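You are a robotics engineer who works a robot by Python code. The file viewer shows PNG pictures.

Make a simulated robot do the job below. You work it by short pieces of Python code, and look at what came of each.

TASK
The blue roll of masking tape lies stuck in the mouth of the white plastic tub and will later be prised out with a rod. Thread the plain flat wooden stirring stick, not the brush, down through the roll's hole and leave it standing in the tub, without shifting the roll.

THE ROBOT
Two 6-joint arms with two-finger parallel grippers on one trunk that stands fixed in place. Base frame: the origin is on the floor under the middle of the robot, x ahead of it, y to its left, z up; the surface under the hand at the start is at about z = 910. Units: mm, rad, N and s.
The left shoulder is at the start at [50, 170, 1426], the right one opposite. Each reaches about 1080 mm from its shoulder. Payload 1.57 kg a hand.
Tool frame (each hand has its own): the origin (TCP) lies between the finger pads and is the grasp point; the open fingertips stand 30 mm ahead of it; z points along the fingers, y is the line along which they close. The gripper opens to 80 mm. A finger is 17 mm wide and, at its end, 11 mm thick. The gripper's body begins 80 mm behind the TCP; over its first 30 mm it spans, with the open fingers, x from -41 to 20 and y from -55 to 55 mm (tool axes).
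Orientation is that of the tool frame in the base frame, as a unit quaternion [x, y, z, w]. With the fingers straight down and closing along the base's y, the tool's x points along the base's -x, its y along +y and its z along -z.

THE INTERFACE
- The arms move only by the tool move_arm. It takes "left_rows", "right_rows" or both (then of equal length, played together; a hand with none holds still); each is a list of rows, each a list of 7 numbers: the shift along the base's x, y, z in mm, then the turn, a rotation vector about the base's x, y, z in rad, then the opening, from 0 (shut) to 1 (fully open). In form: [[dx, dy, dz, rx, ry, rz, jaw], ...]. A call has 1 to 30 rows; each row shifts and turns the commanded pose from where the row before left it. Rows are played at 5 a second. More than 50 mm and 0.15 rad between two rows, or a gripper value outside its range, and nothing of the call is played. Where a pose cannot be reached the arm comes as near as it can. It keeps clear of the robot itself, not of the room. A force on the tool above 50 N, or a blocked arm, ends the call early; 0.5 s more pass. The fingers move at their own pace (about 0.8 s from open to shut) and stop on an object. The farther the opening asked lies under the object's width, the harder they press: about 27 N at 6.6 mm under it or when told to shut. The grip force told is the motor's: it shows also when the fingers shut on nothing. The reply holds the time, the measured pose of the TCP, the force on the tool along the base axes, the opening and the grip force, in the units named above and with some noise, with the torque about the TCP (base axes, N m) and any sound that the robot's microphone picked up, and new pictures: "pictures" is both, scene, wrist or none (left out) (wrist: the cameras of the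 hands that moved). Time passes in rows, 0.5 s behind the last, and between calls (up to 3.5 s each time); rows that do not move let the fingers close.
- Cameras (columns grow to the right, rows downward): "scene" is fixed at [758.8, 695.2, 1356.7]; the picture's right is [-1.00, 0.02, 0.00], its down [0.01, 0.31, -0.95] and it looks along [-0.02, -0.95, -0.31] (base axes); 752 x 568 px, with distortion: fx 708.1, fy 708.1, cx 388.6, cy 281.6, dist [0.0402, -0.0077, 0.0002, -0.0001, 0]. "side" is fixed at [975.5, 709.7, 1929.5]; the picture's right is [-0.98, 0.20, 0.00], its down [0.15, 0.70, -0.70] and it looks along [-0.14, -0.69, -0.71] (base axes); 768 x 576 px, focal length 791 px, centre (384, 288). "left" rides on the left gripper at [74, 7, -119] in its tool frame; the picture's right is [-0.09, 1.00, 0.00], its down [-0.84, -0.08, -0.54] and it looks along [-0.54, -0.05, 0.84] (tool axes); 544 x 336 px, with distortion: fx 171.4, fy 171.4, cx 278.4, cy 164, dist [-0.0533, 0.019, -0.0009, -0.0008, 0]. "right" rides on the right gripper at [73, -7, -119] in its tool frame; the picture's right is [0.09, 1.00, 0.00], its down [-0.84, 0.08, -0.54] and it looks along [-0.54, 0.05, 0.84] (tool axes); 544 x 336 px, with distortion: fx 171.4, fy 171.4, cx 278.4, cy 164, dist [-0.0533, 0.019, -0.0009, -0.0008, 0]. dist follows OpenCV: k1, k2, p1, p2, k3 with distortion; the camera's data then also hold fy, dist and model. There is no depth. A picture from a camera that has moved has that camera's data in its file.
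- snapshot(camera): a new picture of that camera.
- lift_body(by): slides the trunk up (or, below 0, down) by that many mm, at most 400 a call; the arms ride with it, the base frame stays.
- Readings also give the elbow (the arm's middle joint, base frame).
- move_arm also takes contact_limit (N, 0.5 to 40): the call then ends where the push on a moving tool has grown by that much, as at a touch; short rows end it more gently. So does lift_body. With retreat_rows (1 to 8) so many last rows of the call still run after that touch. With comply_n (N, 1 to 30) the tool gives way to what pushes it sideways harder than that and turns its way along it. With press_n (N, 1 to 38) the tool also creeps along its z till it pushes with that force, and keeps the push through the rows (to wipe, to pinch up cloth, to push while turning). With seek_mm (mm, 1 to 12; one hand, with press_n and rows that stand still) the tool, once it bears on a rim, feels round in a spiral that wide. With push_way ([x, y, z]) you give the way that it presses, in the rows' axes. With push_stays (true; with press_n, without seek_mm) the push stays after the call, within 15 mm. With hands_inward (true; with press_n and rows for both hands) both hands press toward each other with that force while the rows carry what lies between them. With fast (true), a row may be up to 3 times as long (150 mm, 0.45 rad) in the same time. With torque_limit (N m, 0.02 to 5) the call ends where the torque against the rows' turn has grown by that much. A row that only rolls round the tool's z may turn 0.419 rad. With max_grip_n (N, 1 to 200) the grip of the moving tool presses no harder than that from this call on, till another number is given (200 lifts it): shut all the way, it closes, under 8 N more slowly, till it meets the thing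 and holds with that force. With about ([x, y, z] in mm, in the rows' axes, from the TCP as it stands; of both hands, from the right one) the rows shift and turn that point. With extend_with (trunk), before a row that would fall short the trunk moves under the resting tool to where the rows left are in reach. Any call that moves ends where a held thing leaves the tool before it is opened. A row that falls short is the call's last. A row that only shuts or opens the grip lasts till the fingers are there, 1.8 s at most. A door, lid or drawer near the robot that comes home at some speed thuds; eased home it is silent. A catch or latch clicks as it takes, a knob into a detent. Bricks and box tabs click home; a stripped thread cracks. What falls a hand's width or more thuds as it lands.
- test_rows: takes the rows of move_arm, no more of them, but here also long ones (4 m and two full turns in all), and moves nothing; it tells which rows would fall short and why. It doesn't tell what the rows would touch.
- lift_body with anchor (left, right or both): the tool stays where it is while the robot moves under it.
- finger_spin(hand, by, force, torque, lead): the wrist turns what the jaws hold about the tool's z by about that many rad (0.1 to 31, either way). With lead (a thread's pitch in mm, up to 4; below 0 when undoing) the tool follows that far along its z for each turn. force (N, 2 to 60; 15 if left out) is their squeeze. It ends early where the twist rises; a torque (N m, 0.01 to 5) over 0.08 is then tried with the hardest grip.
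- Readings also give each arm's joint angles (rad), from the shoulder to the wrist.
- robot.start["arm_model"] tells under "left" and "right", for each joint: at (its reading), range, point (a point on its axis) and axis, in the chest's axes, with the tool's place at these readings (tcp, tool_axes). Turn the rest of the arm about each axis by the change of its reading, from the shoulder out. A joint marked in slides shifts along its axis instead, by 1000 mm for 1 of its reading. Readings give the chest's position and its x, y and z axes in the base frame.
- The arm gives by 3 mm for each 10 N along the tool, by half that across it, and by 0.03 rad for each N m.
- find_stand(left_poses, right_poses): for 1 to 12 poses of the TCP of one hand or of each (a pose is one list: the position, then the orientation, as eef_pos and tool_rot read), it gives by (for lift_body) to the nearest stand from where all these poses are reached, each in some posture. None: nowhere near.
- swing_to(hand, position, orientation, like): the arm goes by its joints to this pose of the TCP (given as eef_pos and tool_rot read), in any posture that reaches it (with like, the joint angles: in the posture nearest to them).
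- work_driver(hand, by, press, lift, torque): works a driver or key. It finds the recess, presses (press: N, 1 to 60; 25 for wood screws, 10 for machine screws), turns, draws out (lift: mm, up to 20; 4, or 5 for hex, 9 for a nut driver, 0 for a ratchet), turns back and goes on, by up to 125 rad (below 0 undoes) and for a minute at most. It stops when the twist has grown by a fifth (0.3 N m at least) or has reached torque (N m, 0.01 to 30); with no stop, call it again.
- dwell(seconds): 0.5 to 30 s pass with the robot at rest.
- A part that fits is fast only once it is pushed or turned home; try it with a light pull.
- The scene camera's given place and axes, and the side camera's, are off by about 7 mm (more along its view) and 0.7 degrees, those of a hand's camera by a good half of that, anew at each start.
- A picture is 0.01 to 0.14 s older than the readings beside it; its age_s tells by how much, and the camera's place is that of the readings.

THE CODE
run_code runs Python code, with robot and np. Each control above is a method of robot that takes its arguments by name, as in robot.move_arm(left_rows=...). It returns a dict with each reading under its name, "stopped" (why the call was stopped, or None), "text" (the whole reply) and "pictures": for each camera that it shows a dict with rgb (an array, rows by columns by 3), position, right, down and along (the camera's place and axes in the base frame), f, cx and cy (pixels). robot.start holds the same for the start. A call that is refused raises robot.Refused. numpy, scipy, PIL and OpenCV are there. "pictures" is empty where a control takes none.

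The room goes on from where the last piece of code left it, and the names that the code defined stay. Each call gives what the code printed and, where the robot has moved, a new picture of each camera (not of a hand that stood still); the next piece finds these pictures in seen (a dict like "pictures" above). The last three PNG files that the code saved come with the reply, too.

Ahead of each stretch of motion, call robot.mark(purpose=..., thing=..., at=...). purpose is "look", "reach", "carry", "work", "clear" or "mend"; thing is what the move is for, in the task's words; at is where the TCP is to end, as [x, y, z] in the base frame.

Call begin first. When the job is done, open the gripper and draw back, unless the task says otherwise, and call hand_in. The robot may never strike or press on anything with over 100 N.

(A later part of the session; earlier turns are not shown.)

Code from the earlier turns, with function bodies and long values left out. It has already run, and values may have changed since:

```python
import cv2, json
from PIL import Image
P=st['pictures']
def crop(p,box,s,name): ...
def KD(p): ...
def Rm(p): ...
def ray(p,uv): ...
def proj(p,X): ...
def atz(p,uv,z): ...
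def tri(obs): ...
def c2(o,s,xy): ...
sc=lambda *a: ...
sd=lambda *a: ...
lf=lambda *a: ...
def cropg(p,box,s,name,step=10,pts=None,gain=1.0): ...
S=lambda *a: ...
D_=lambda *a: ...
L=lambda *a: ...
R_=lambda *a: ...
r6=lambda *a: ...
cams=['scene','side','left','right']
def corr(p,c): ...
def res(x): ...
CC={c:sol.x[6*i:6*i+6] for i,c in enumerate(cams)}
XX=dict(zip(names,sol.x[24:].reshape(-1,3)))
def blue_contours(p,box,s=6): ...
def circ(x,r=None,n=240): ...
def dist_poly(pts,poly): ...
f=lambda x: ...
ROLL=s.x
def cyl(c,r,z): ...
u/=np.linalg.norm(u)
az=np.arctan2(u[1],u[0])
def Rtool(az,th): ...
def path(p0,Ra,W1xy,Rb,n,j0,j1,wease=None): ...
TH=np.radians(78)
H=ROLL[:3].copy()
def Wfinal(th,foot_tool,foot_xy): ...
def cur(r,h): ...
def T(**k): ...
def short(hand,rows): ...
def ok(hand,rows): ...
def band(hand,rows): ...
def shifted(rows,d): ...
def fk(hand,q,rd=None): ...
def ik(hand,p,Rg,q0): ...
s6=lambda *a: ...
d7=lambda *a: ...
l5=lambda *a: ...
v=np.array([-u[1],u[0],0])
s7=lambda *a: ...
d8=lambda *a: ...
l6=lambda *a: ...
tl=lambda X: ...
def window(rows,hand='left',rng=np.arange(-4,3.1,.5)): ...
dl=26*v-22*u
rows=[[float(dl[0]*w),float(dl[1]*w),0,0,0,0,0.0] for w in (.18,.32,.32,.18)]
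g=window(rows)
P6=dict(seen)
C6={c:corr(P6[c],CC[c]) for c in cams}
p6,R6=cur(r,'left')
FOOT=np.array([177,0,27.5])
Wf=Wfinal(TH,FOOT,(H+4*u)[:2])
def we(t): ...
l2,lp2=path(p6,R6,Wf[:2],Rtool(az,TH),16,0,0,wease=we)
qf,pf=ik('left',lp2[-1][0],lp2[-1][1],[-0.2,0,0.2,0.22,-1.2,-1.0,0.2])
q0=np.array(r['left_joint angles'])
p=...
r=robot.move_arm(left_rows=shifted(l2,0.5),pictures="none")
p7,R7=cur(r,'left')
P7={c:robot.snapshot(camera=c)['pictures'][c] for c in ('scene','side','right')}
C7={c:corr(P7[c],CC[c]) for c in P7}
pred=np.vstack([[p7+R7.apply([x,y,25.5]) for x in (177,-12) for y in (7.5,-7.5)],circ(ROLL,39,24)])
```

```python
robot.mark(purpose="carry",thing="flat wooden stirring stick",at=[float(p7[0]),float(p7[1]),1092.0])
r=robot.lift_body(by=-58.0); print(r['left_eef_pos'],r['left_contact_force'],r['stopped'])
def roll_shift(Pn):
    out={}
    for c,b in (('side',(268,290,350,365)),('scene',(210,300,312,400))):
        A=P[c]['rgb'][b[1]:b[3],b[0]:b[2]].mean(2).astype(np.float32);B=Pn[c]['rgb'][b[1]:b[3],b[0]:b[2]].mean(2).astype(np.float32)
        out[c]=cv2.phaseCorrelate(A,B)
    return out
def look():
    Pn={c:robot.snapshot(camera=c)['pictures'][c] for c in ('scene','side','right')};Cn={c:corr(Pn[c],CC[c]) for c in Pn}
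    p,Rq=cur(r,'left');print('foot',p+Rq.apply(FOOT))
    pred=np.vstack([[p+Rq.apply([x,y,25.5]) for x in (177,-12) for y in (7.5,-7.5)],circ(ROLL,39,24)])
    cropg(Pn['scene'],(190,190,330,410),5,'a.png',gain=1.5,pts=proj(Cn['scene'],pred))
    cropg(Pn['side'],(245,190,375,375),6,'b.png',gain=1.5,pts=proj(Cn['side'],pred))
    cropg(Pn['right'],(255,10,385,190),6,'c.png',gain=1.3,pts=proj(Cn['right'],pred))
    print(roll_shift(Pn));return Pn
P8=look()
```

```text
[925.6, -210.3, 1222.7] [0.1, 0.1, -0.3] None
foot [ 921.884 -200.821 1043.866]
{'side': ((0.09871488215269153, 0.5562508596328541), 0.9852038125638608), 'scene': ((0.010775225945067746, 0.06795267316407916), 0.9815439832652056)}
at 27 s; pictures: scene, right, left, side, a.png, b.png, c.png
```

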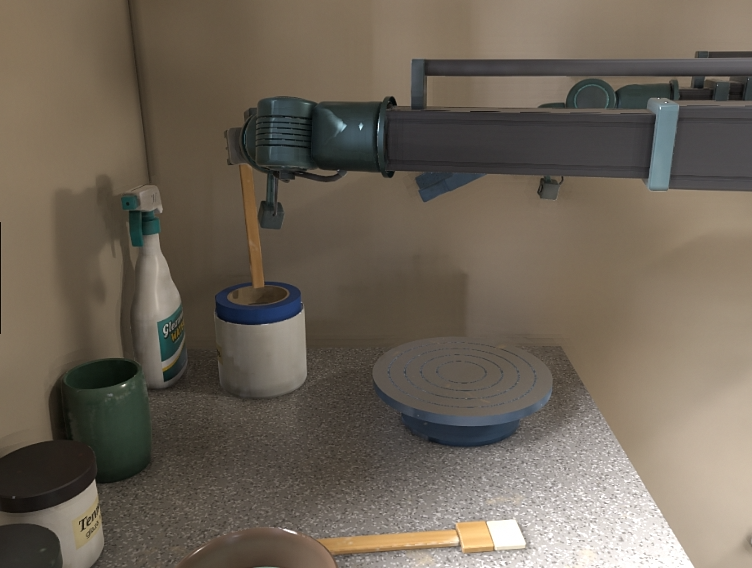

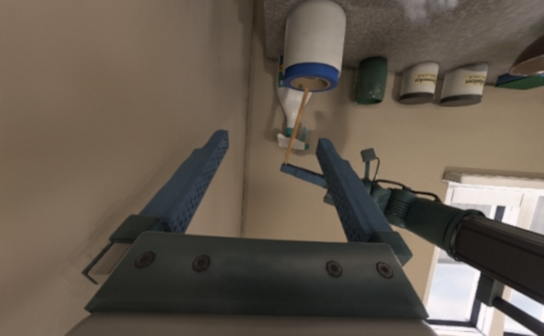

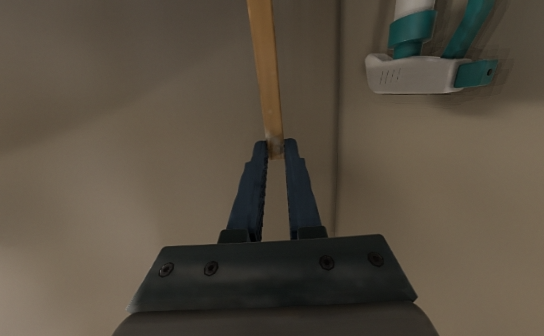

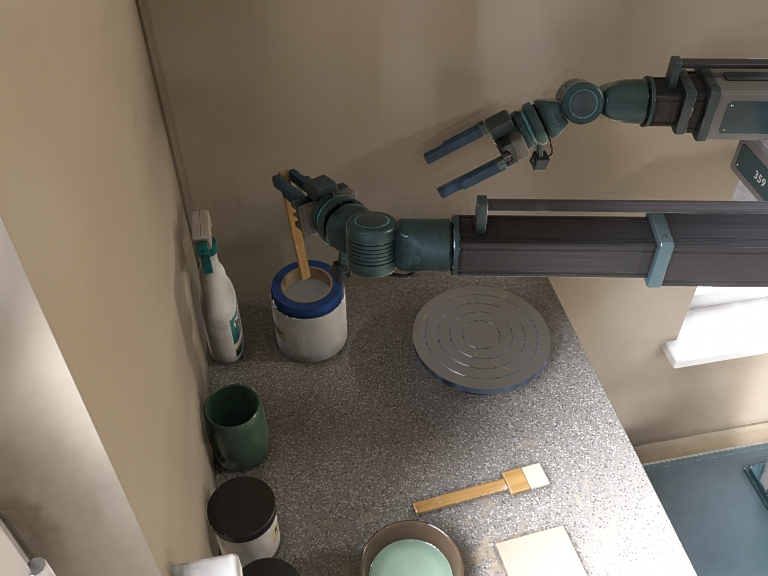

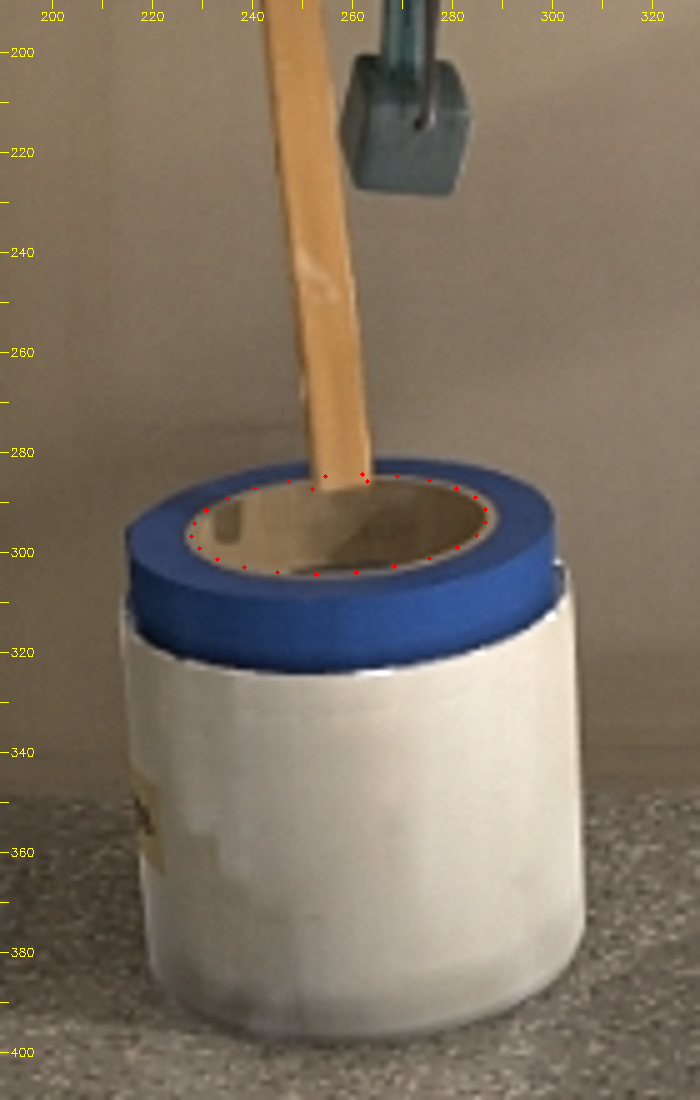

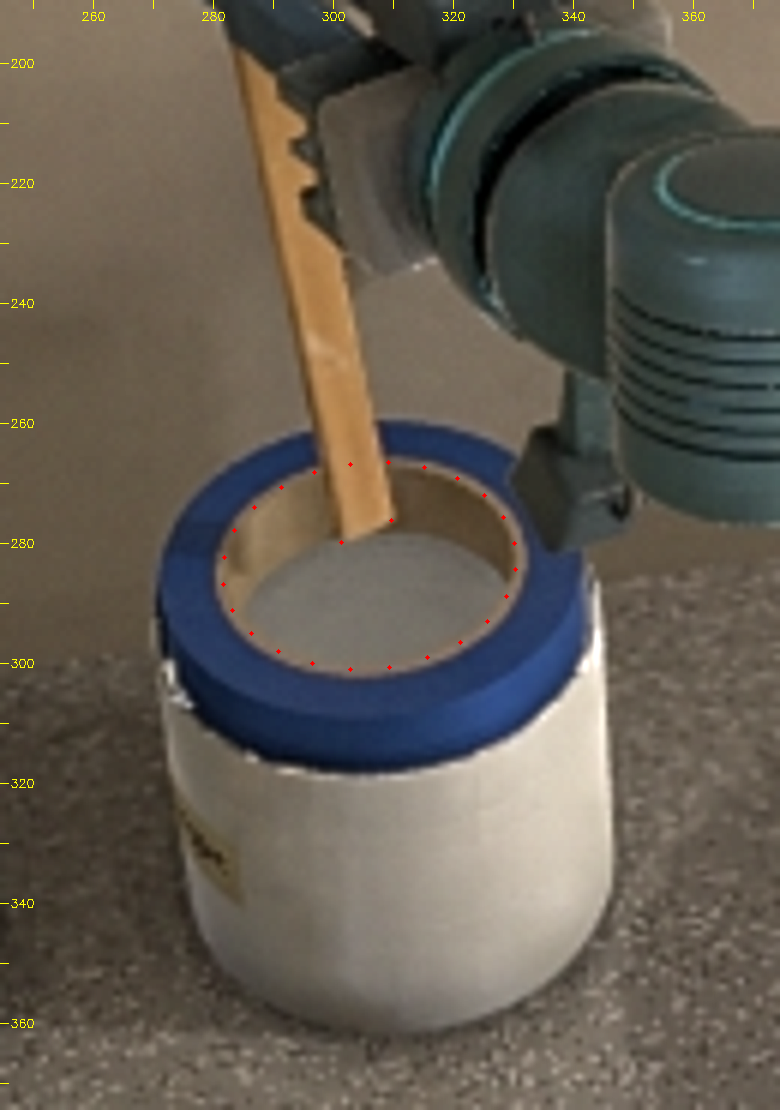

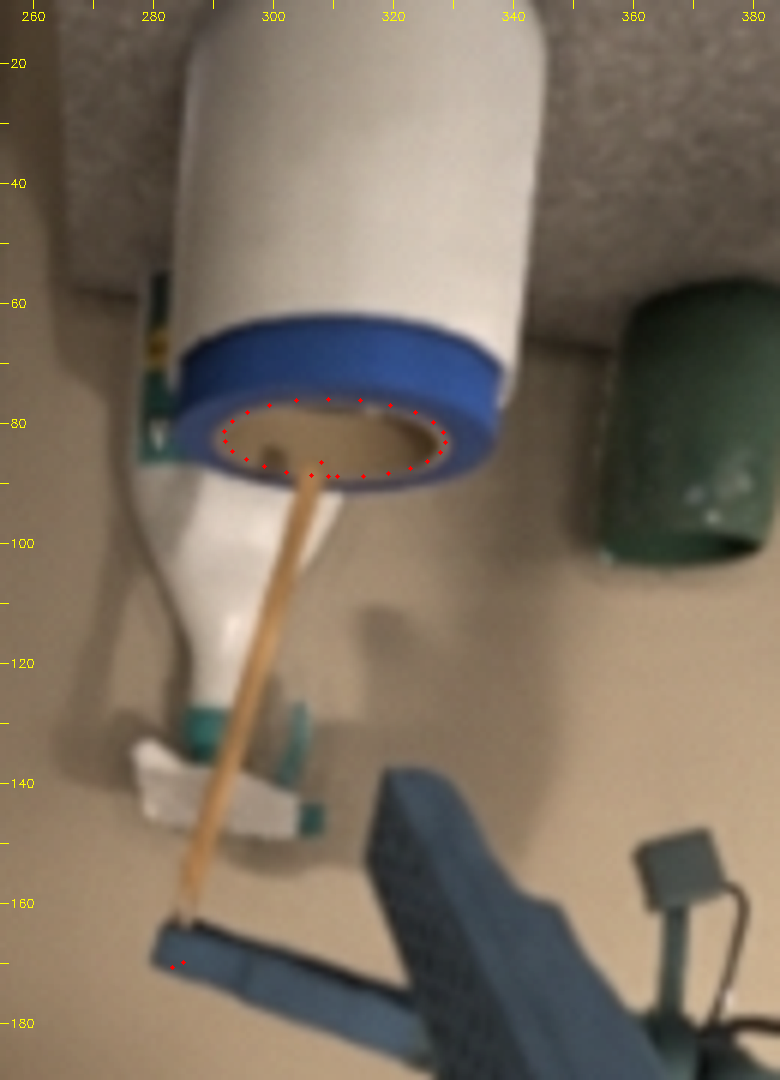

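```python
robot.mark(purpose="work",thing="flat wooden stirring stick, down through the roll's hole",at=[float(p7[0]),float(p7[1]),1091.0])
r=robot.lift_body(by=-134.0,contact_limit=2.0); print(r['text'])
P9=look()
```

```text
time_s: 35.8
left_eef_pos: [926.0, -210.2, 1093.9]
left_tool_rot: [0.44, 0.642, -0.355, 0.518]
left_contact_force: [0.2, -0.3, 1.0]
left_moment: [0.0, -0.04, -0.02]
left_width: 14.9
left_finger_force: 27.2
left_joint angles: [-0.222, 0.0, 0.199, 0.218, 1.319, -0.991, -1.433]
left_elbow: [747.9, 11.0, 1143.6]
right_eef_pos: [675.7, -265.5, 1046.7]
right_tool_rot: [0.001, 0.846, 0.001, 0.534]
right_contact_force: [0.0, 0.0, -0.1]
right_moment: [0.02, 0.01, -0.03]
right_width: 80.1
right_finger_force: 0.0
right_joint angles: [0.22, 0.0, 0.012, 0.024, 0.431, -0.49, -0.48]
right_elbow: [378.6, -243.1, 1143.7]
trunk travel left (down, up): [-648.0, 322.0]
chest position: [1.3, -0.7, 1141.1]
chest axes: [[1.0, 0.0, -0.0015], [0.0, 1.0, 0.0004], [0.0015, -0.0004, 1.0]]
stopped: the force on the tool changed by as much as was asked; the commanded pose is now the measured one
foot [ 922.201 -200.371  915.087]
{'side': ((0.1310837811173613, 0.7153919366146155), 0.4143036775942202), 'scene': ((0.2162093742885176, 0.26891666066808284), 0.6081896174395526)}
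at 37 s; pictures: scene, right, left, side, a.png, b.png, c.png
```

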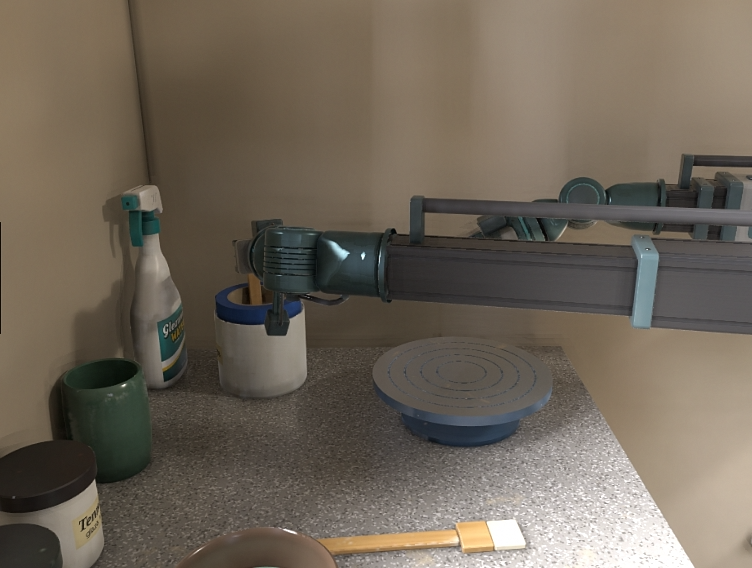

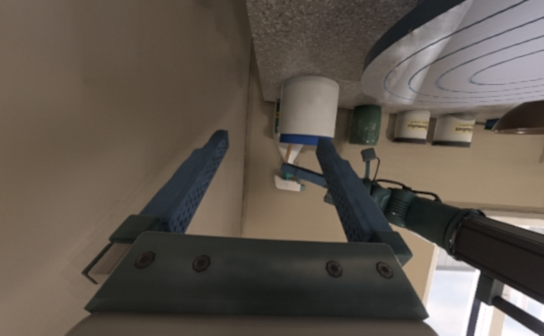

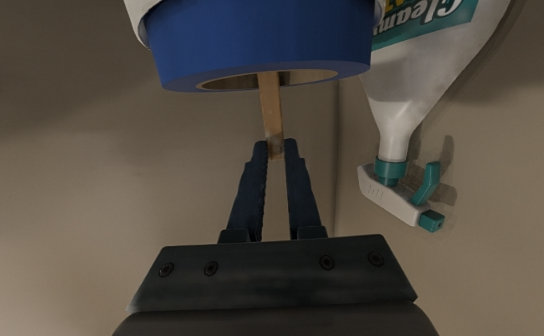

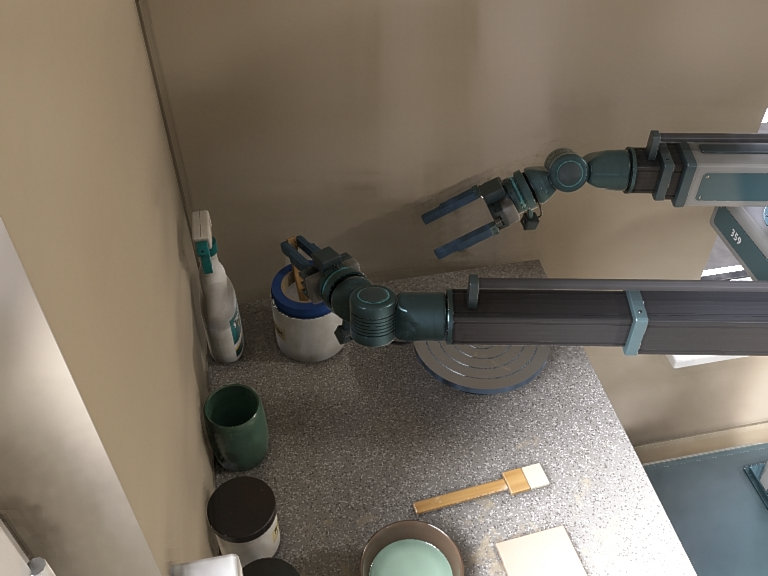

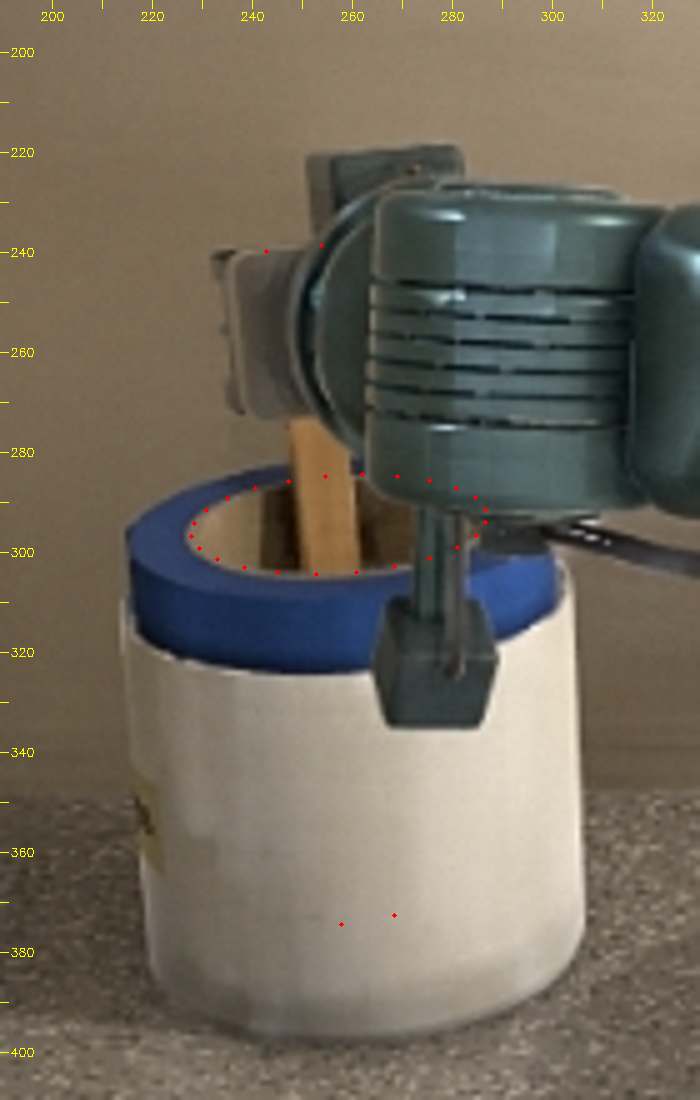

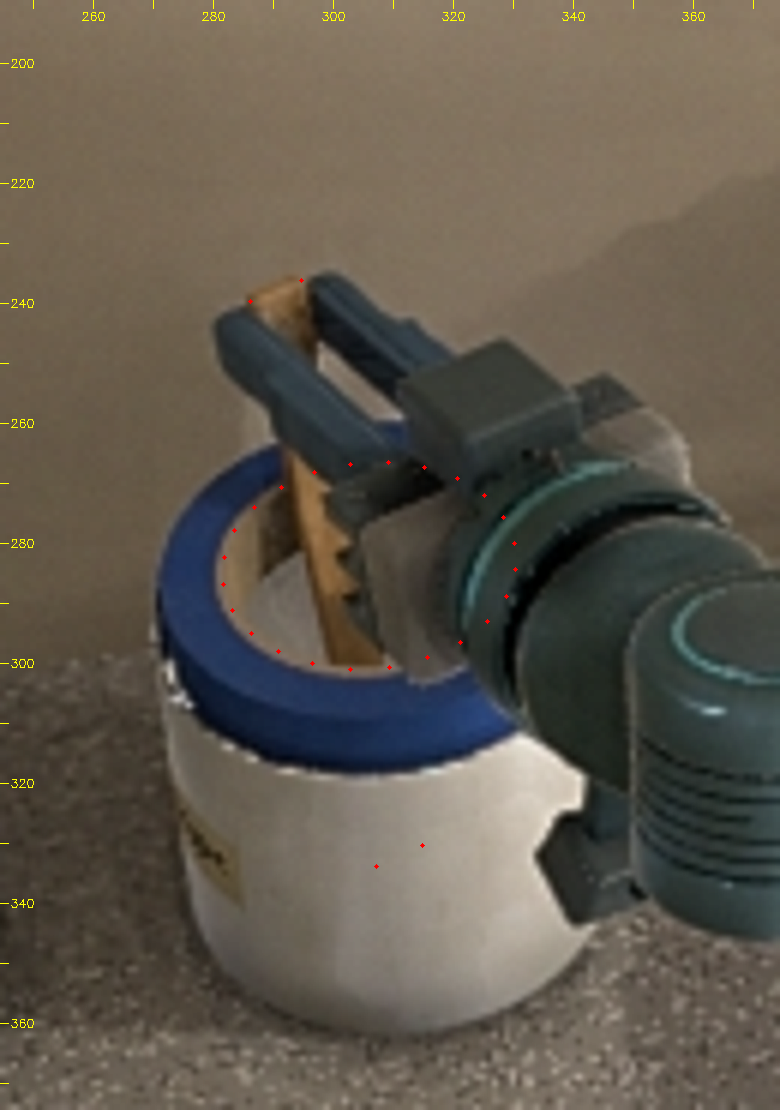

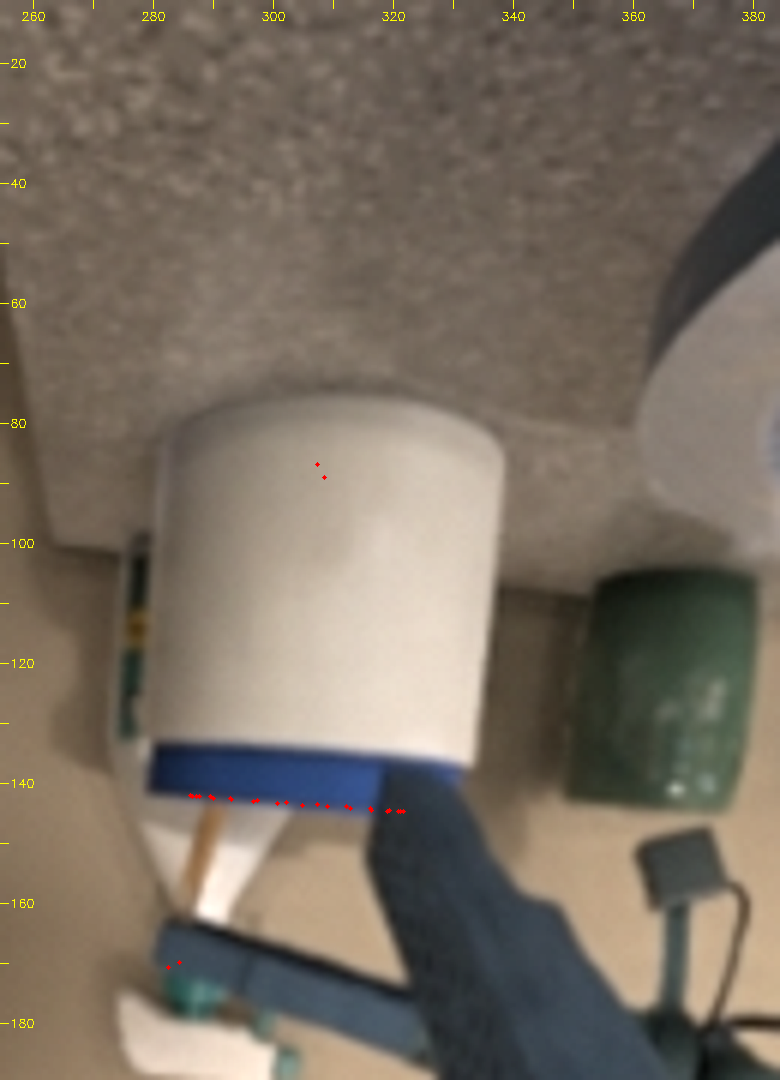

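```python
p,_=cur(r,'left');dl=-80*u
rows=[[0,0,0,0,0,0,0.45]]+[[float(dl[0]*w),float(dl[1]*w),0,0,0,0,j] for w,j in zip((.1,.2,.25,.25,.14,.06),(.55,.7,.85,1,1,1))]
def sh1(rows,d): b=[list(x) for x in rows]; b[1][2]+=d; return b
g=[float(d) for d in np.arange(-4,3.1,.5) if ok('left',sh1(rows,d))];print(g)
robot.mark(purpose="clear",thing="flat wooden stirring stick",at=[float(p[0]+dl[0]),float(p[1]+dl[1]),float(p[2]+100)])
r=robot.move_arm(left_rows=sh1(rows,float(np.median(g))),pictures="none"); print(r['text'])
if r['stopped'] is None and (p-np.array(r['left_eef_pos']))@u>40:
    r=robot.lift_body(by=100.0); print(r['left_eef_pos'],r['left_contact_force'],r['stopped'])
P10=look()
```

```text
[-4.0, -3.5, -3.0, -2.5, -2.0, -1.5, -1.0, -0.5, 0.0, 0.5, 1.0, 1.5, 2.0, 2.5]
time_s: 44.7
left_eef_pos: [897.9, -136.9, 1094.5]
left_tool_rot: [0.439, 0.642, -0.356, 0.518]
left_contact_force: [-0.3, -0.9, 0.0]
left_moment: [-0.04, 0.0, 0.02]
left_width: 79.9
left_finger_force: 0.0
left_joint angles: [-0.138, 0.0, 0.178, 0.197, 1.33, -1.073, -1.454]
left_elbow: [718.1, 78.0, 1144.8]
right_eef_pos: [675.8, -265.8, 1046.9]
right_tool_rot: [0.001, 0.845, 0.0, 0.535]
right_contact_force: [-0.6, -0.7, -0.9]
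right_moment: [-0.02, 0.0, -0.01]
right_width: 80.1
right_finger_force: 0.1
right_joint angles: [0.22, 0.0, 0.012, 0.024, 0.435, -0.489, -0.483]
right_elbow: [378.0, -244.8, 1144.8]
left joints allow a turn about the tool's z of: [1.396, -4.363]
trunk travel left (down, up): [-648.0, 322.0]
chest position: [1.2, -0.6, 1141.1]
chest axes: [[1.0, 0.0, -0.0014], [0.0, 1.0, 0.0003], [0.0014, -0.0003, 1.0]]
[898.5, -136.2, 1193.9] [0.3, -0.6, 0.0] None
foot [ 894.228 -126.628 1015.083]
{'side': ((0.15536251506378562, 0.5819574502094227), 0.9455933926900227), 'scene': ((0.03910342392190813, 0.16506019722394427), 0.8672672589619954)}
at 46 s; pictures: scene, right, left, side, a.png, b.png, c.png
```

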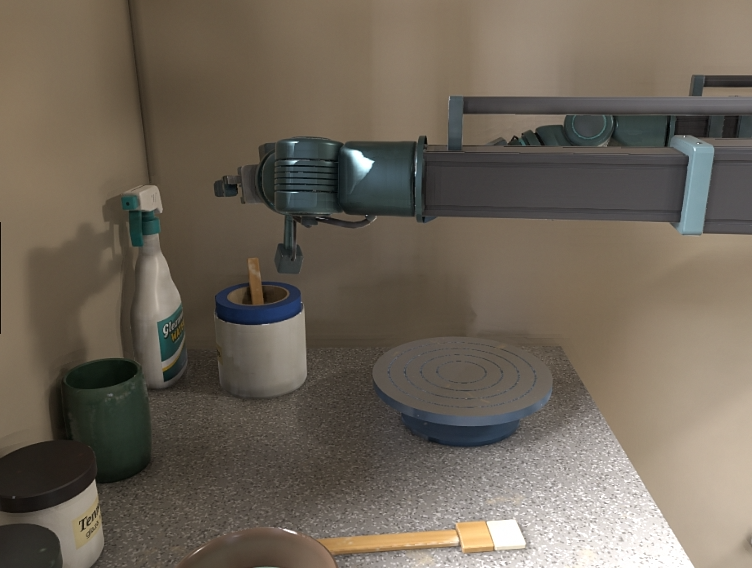

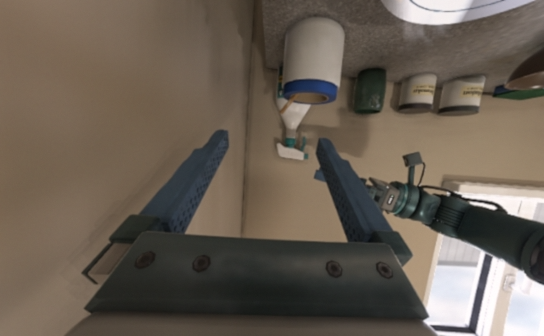

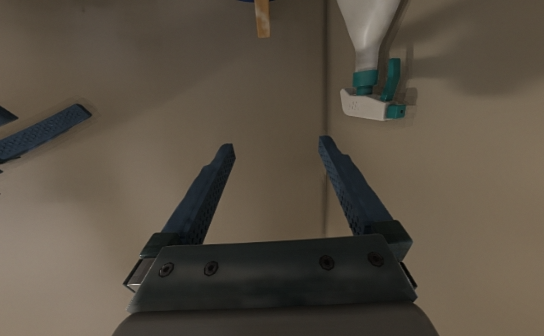

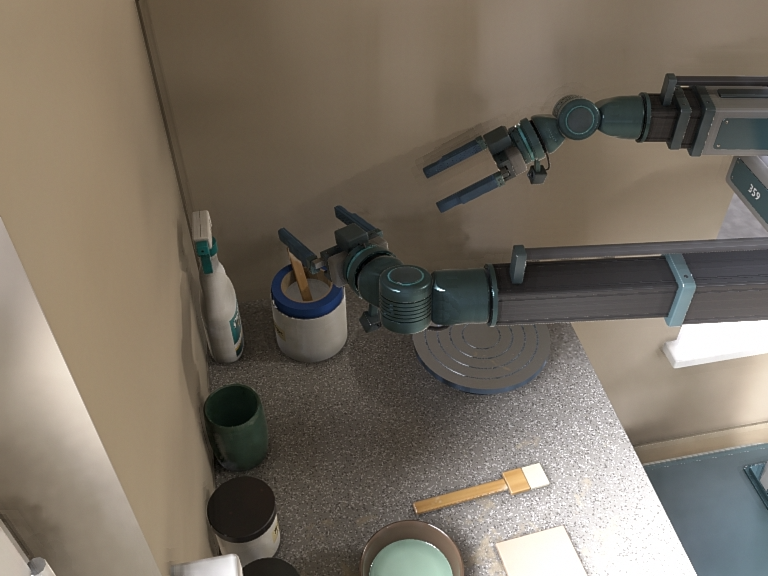

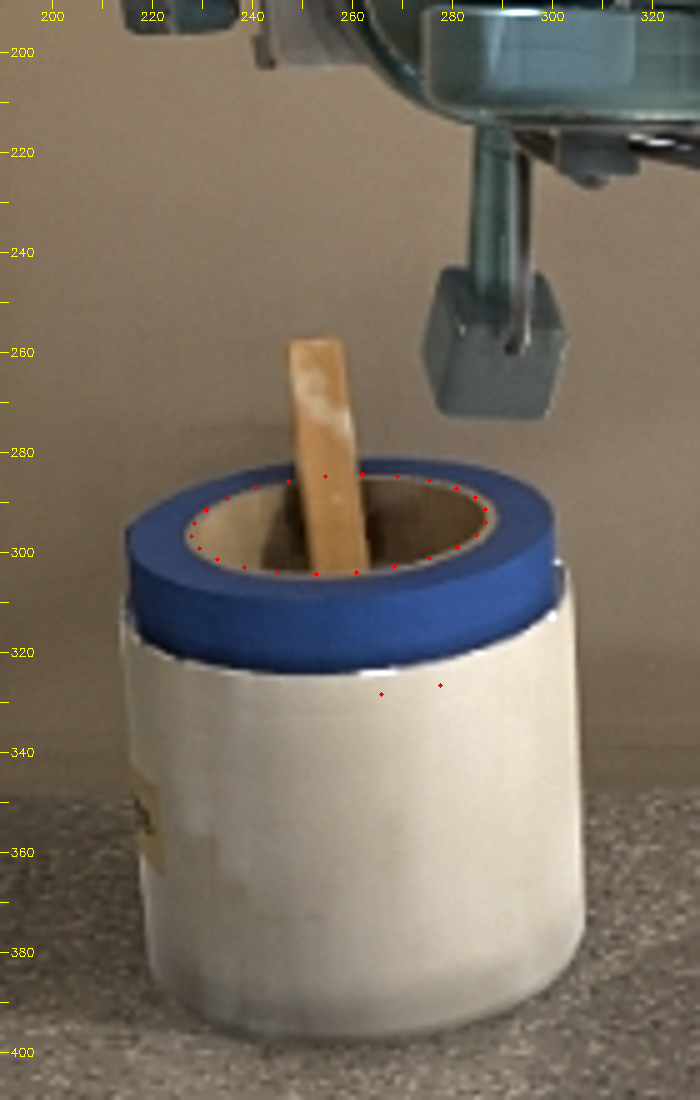

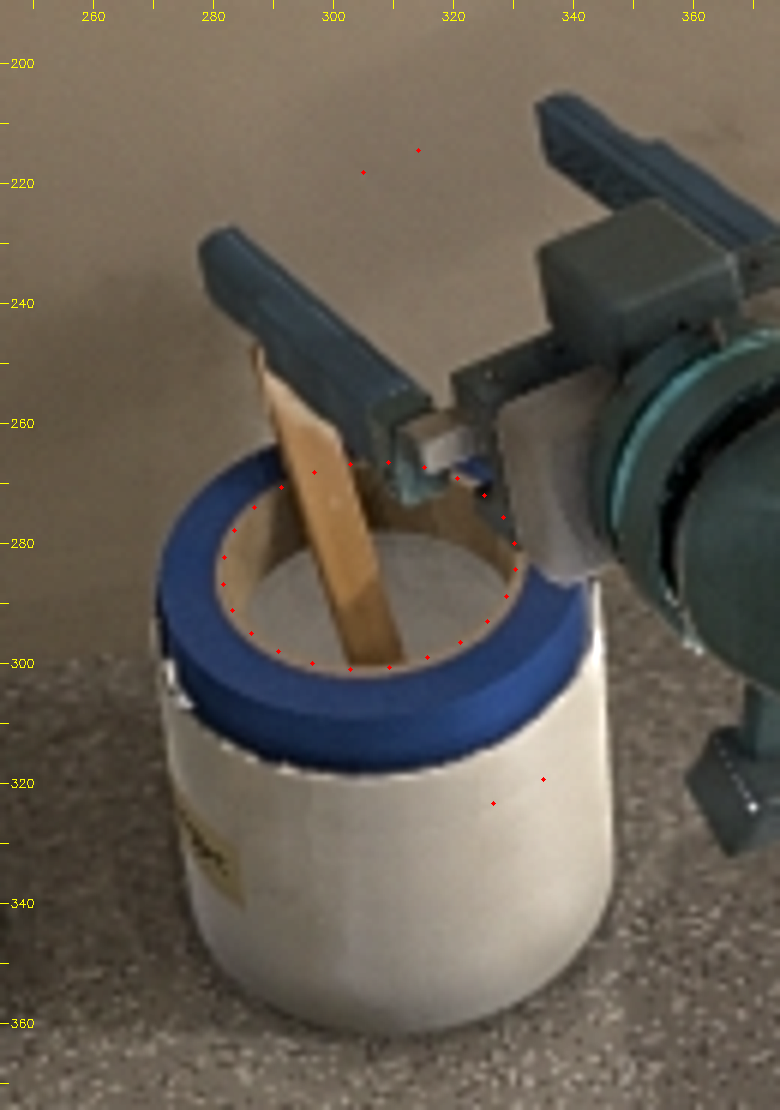

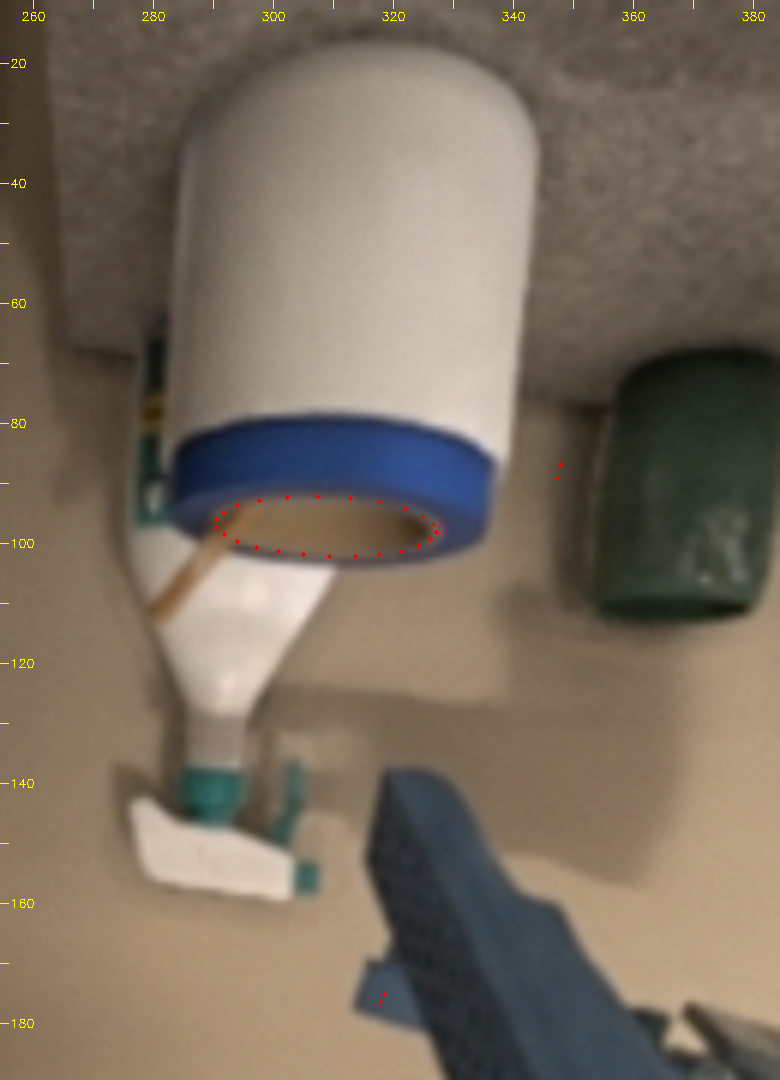

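```python
Pa=dict(P10); Pa['left']=seen['left']
r=robot.dwell(seconds=1.5)
Pb={c:robot.snapshot(camera=c)['pictures'][c] for c in cams};Cb={c:corr(Pb[c],CC[c]) for c in cams}
def cen(p,b):
    I=p['rgb'][b[1]:b[3],b[0]:b[2]].astype(float);w=np.clip((I[...,0]-I[...,2])/I.sum(2)-0.2,0,None);yy,xx=np.mgrid[:w.shape[0],:w.shape[1]];return np.array([(w*xx).sum(),(w*yy).sum()])/w.sum()
for c,b in (('scene',(240,250,270,280)),('left',(248,5,280,45))): print(c,cen(Pa[c],b),cen(Pb[c],b))
top,e=tri([(Cb['scene'],c2((190,190),5,(314,340))),(Cb['right'],c2((255,10),6,(155,620))),(Cb['left'],(263.5,37.5))]);print('top',top,e)
# plane of the stick's axis from each view
def plane(p,a,b):
    o,d1=ray(p,a);_,d2=ray(p,b);n=np.cross(d1,d2);return n/np.linalg.norm(n)
ns=np.array([plane(Cb['scene'],c2((190,190),5,(314,340)),c2((190,190),5,(341,570))),plane(Cb['right'],c2((255,10),6,(155,620)),c2((255,10),6,(243,505))),plane(Cb['side'],c2((245,190),6,(310,450)),c2((245,190),6,(374,660)))])
d=np.linalg.svd(ns)[2][-1];d*=-np.sign(d[2]);foot=top+189*d
print('lean',np.degrees(np.arccos(-d[2])),'foot',foot,'r',np.linalg.norm((foot-H)[:2]),'at rim r',np.linalg.norm((top+d*(H[2]-top[2])/d[2]-H)[:2]))
A=np.hstack([P['scene']['rgb'][240:410,195:325],Pb['scene']['rgb'][240:410,195:325]]);Image.fromarray(A).resize((1040,680),Image.BICUBIC).save('a.png')
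A=np.hstack([P['side']['rgb'][235:375,255:365],Pb['side']['rgb'][235:375,255:365]]);Image.fromarray(A).resize((1100,700),Image.BICUBIC).save('b.png')
```

```text
scene [13.859 19.77 ] [13.849 20.023]
left [14.3   14.182] [14.608 13.948]
top [ 936.718 -254.008 1069.332] [array([-1. , -0.7]), array([0. , 0.1]), array([-1.1, -1.1])]
lean 34.947212603468465 foot [ 908.522 -149.481  914.412] r 49.12825441813487 at rim r 34.752889568779494
at 48 s; pictures: scene, side, a.png, b.png
```

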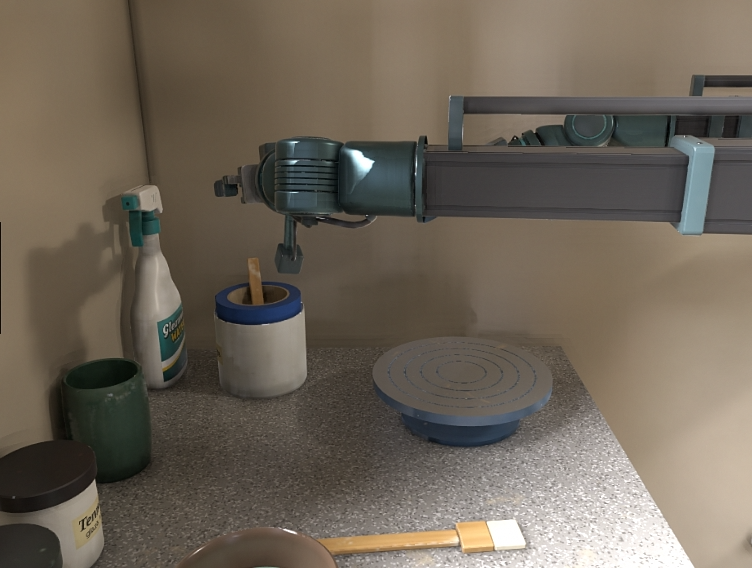

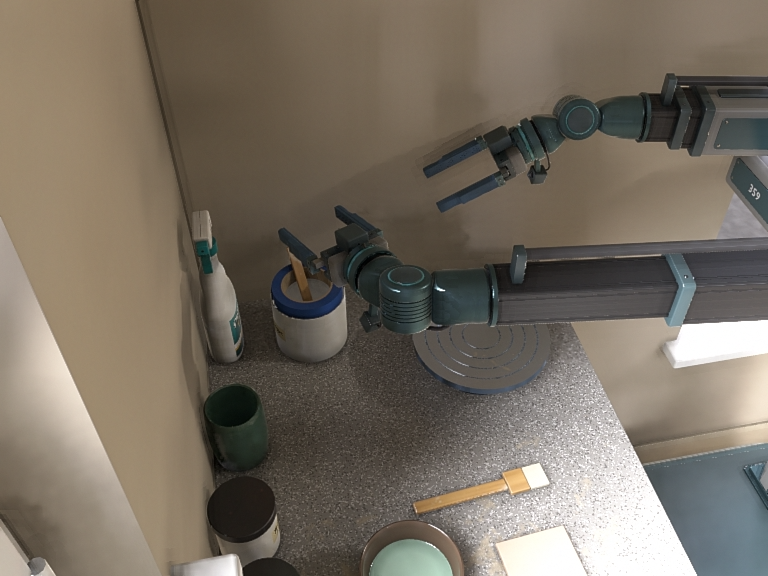

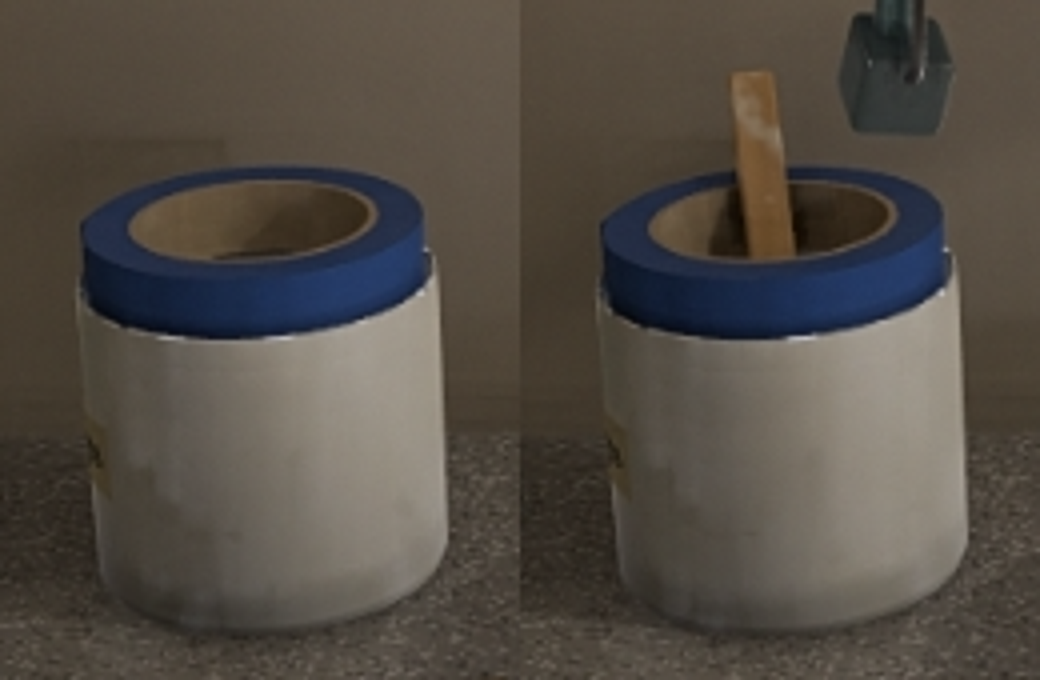

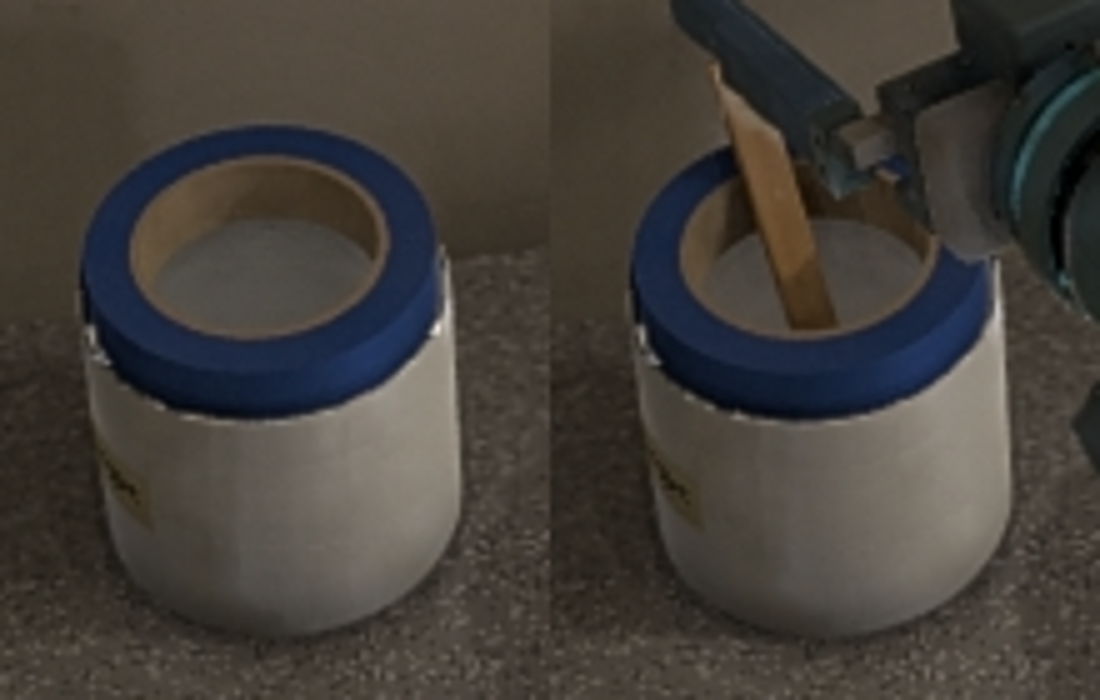

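Request:
hand_in()

```text
Handed in.
```

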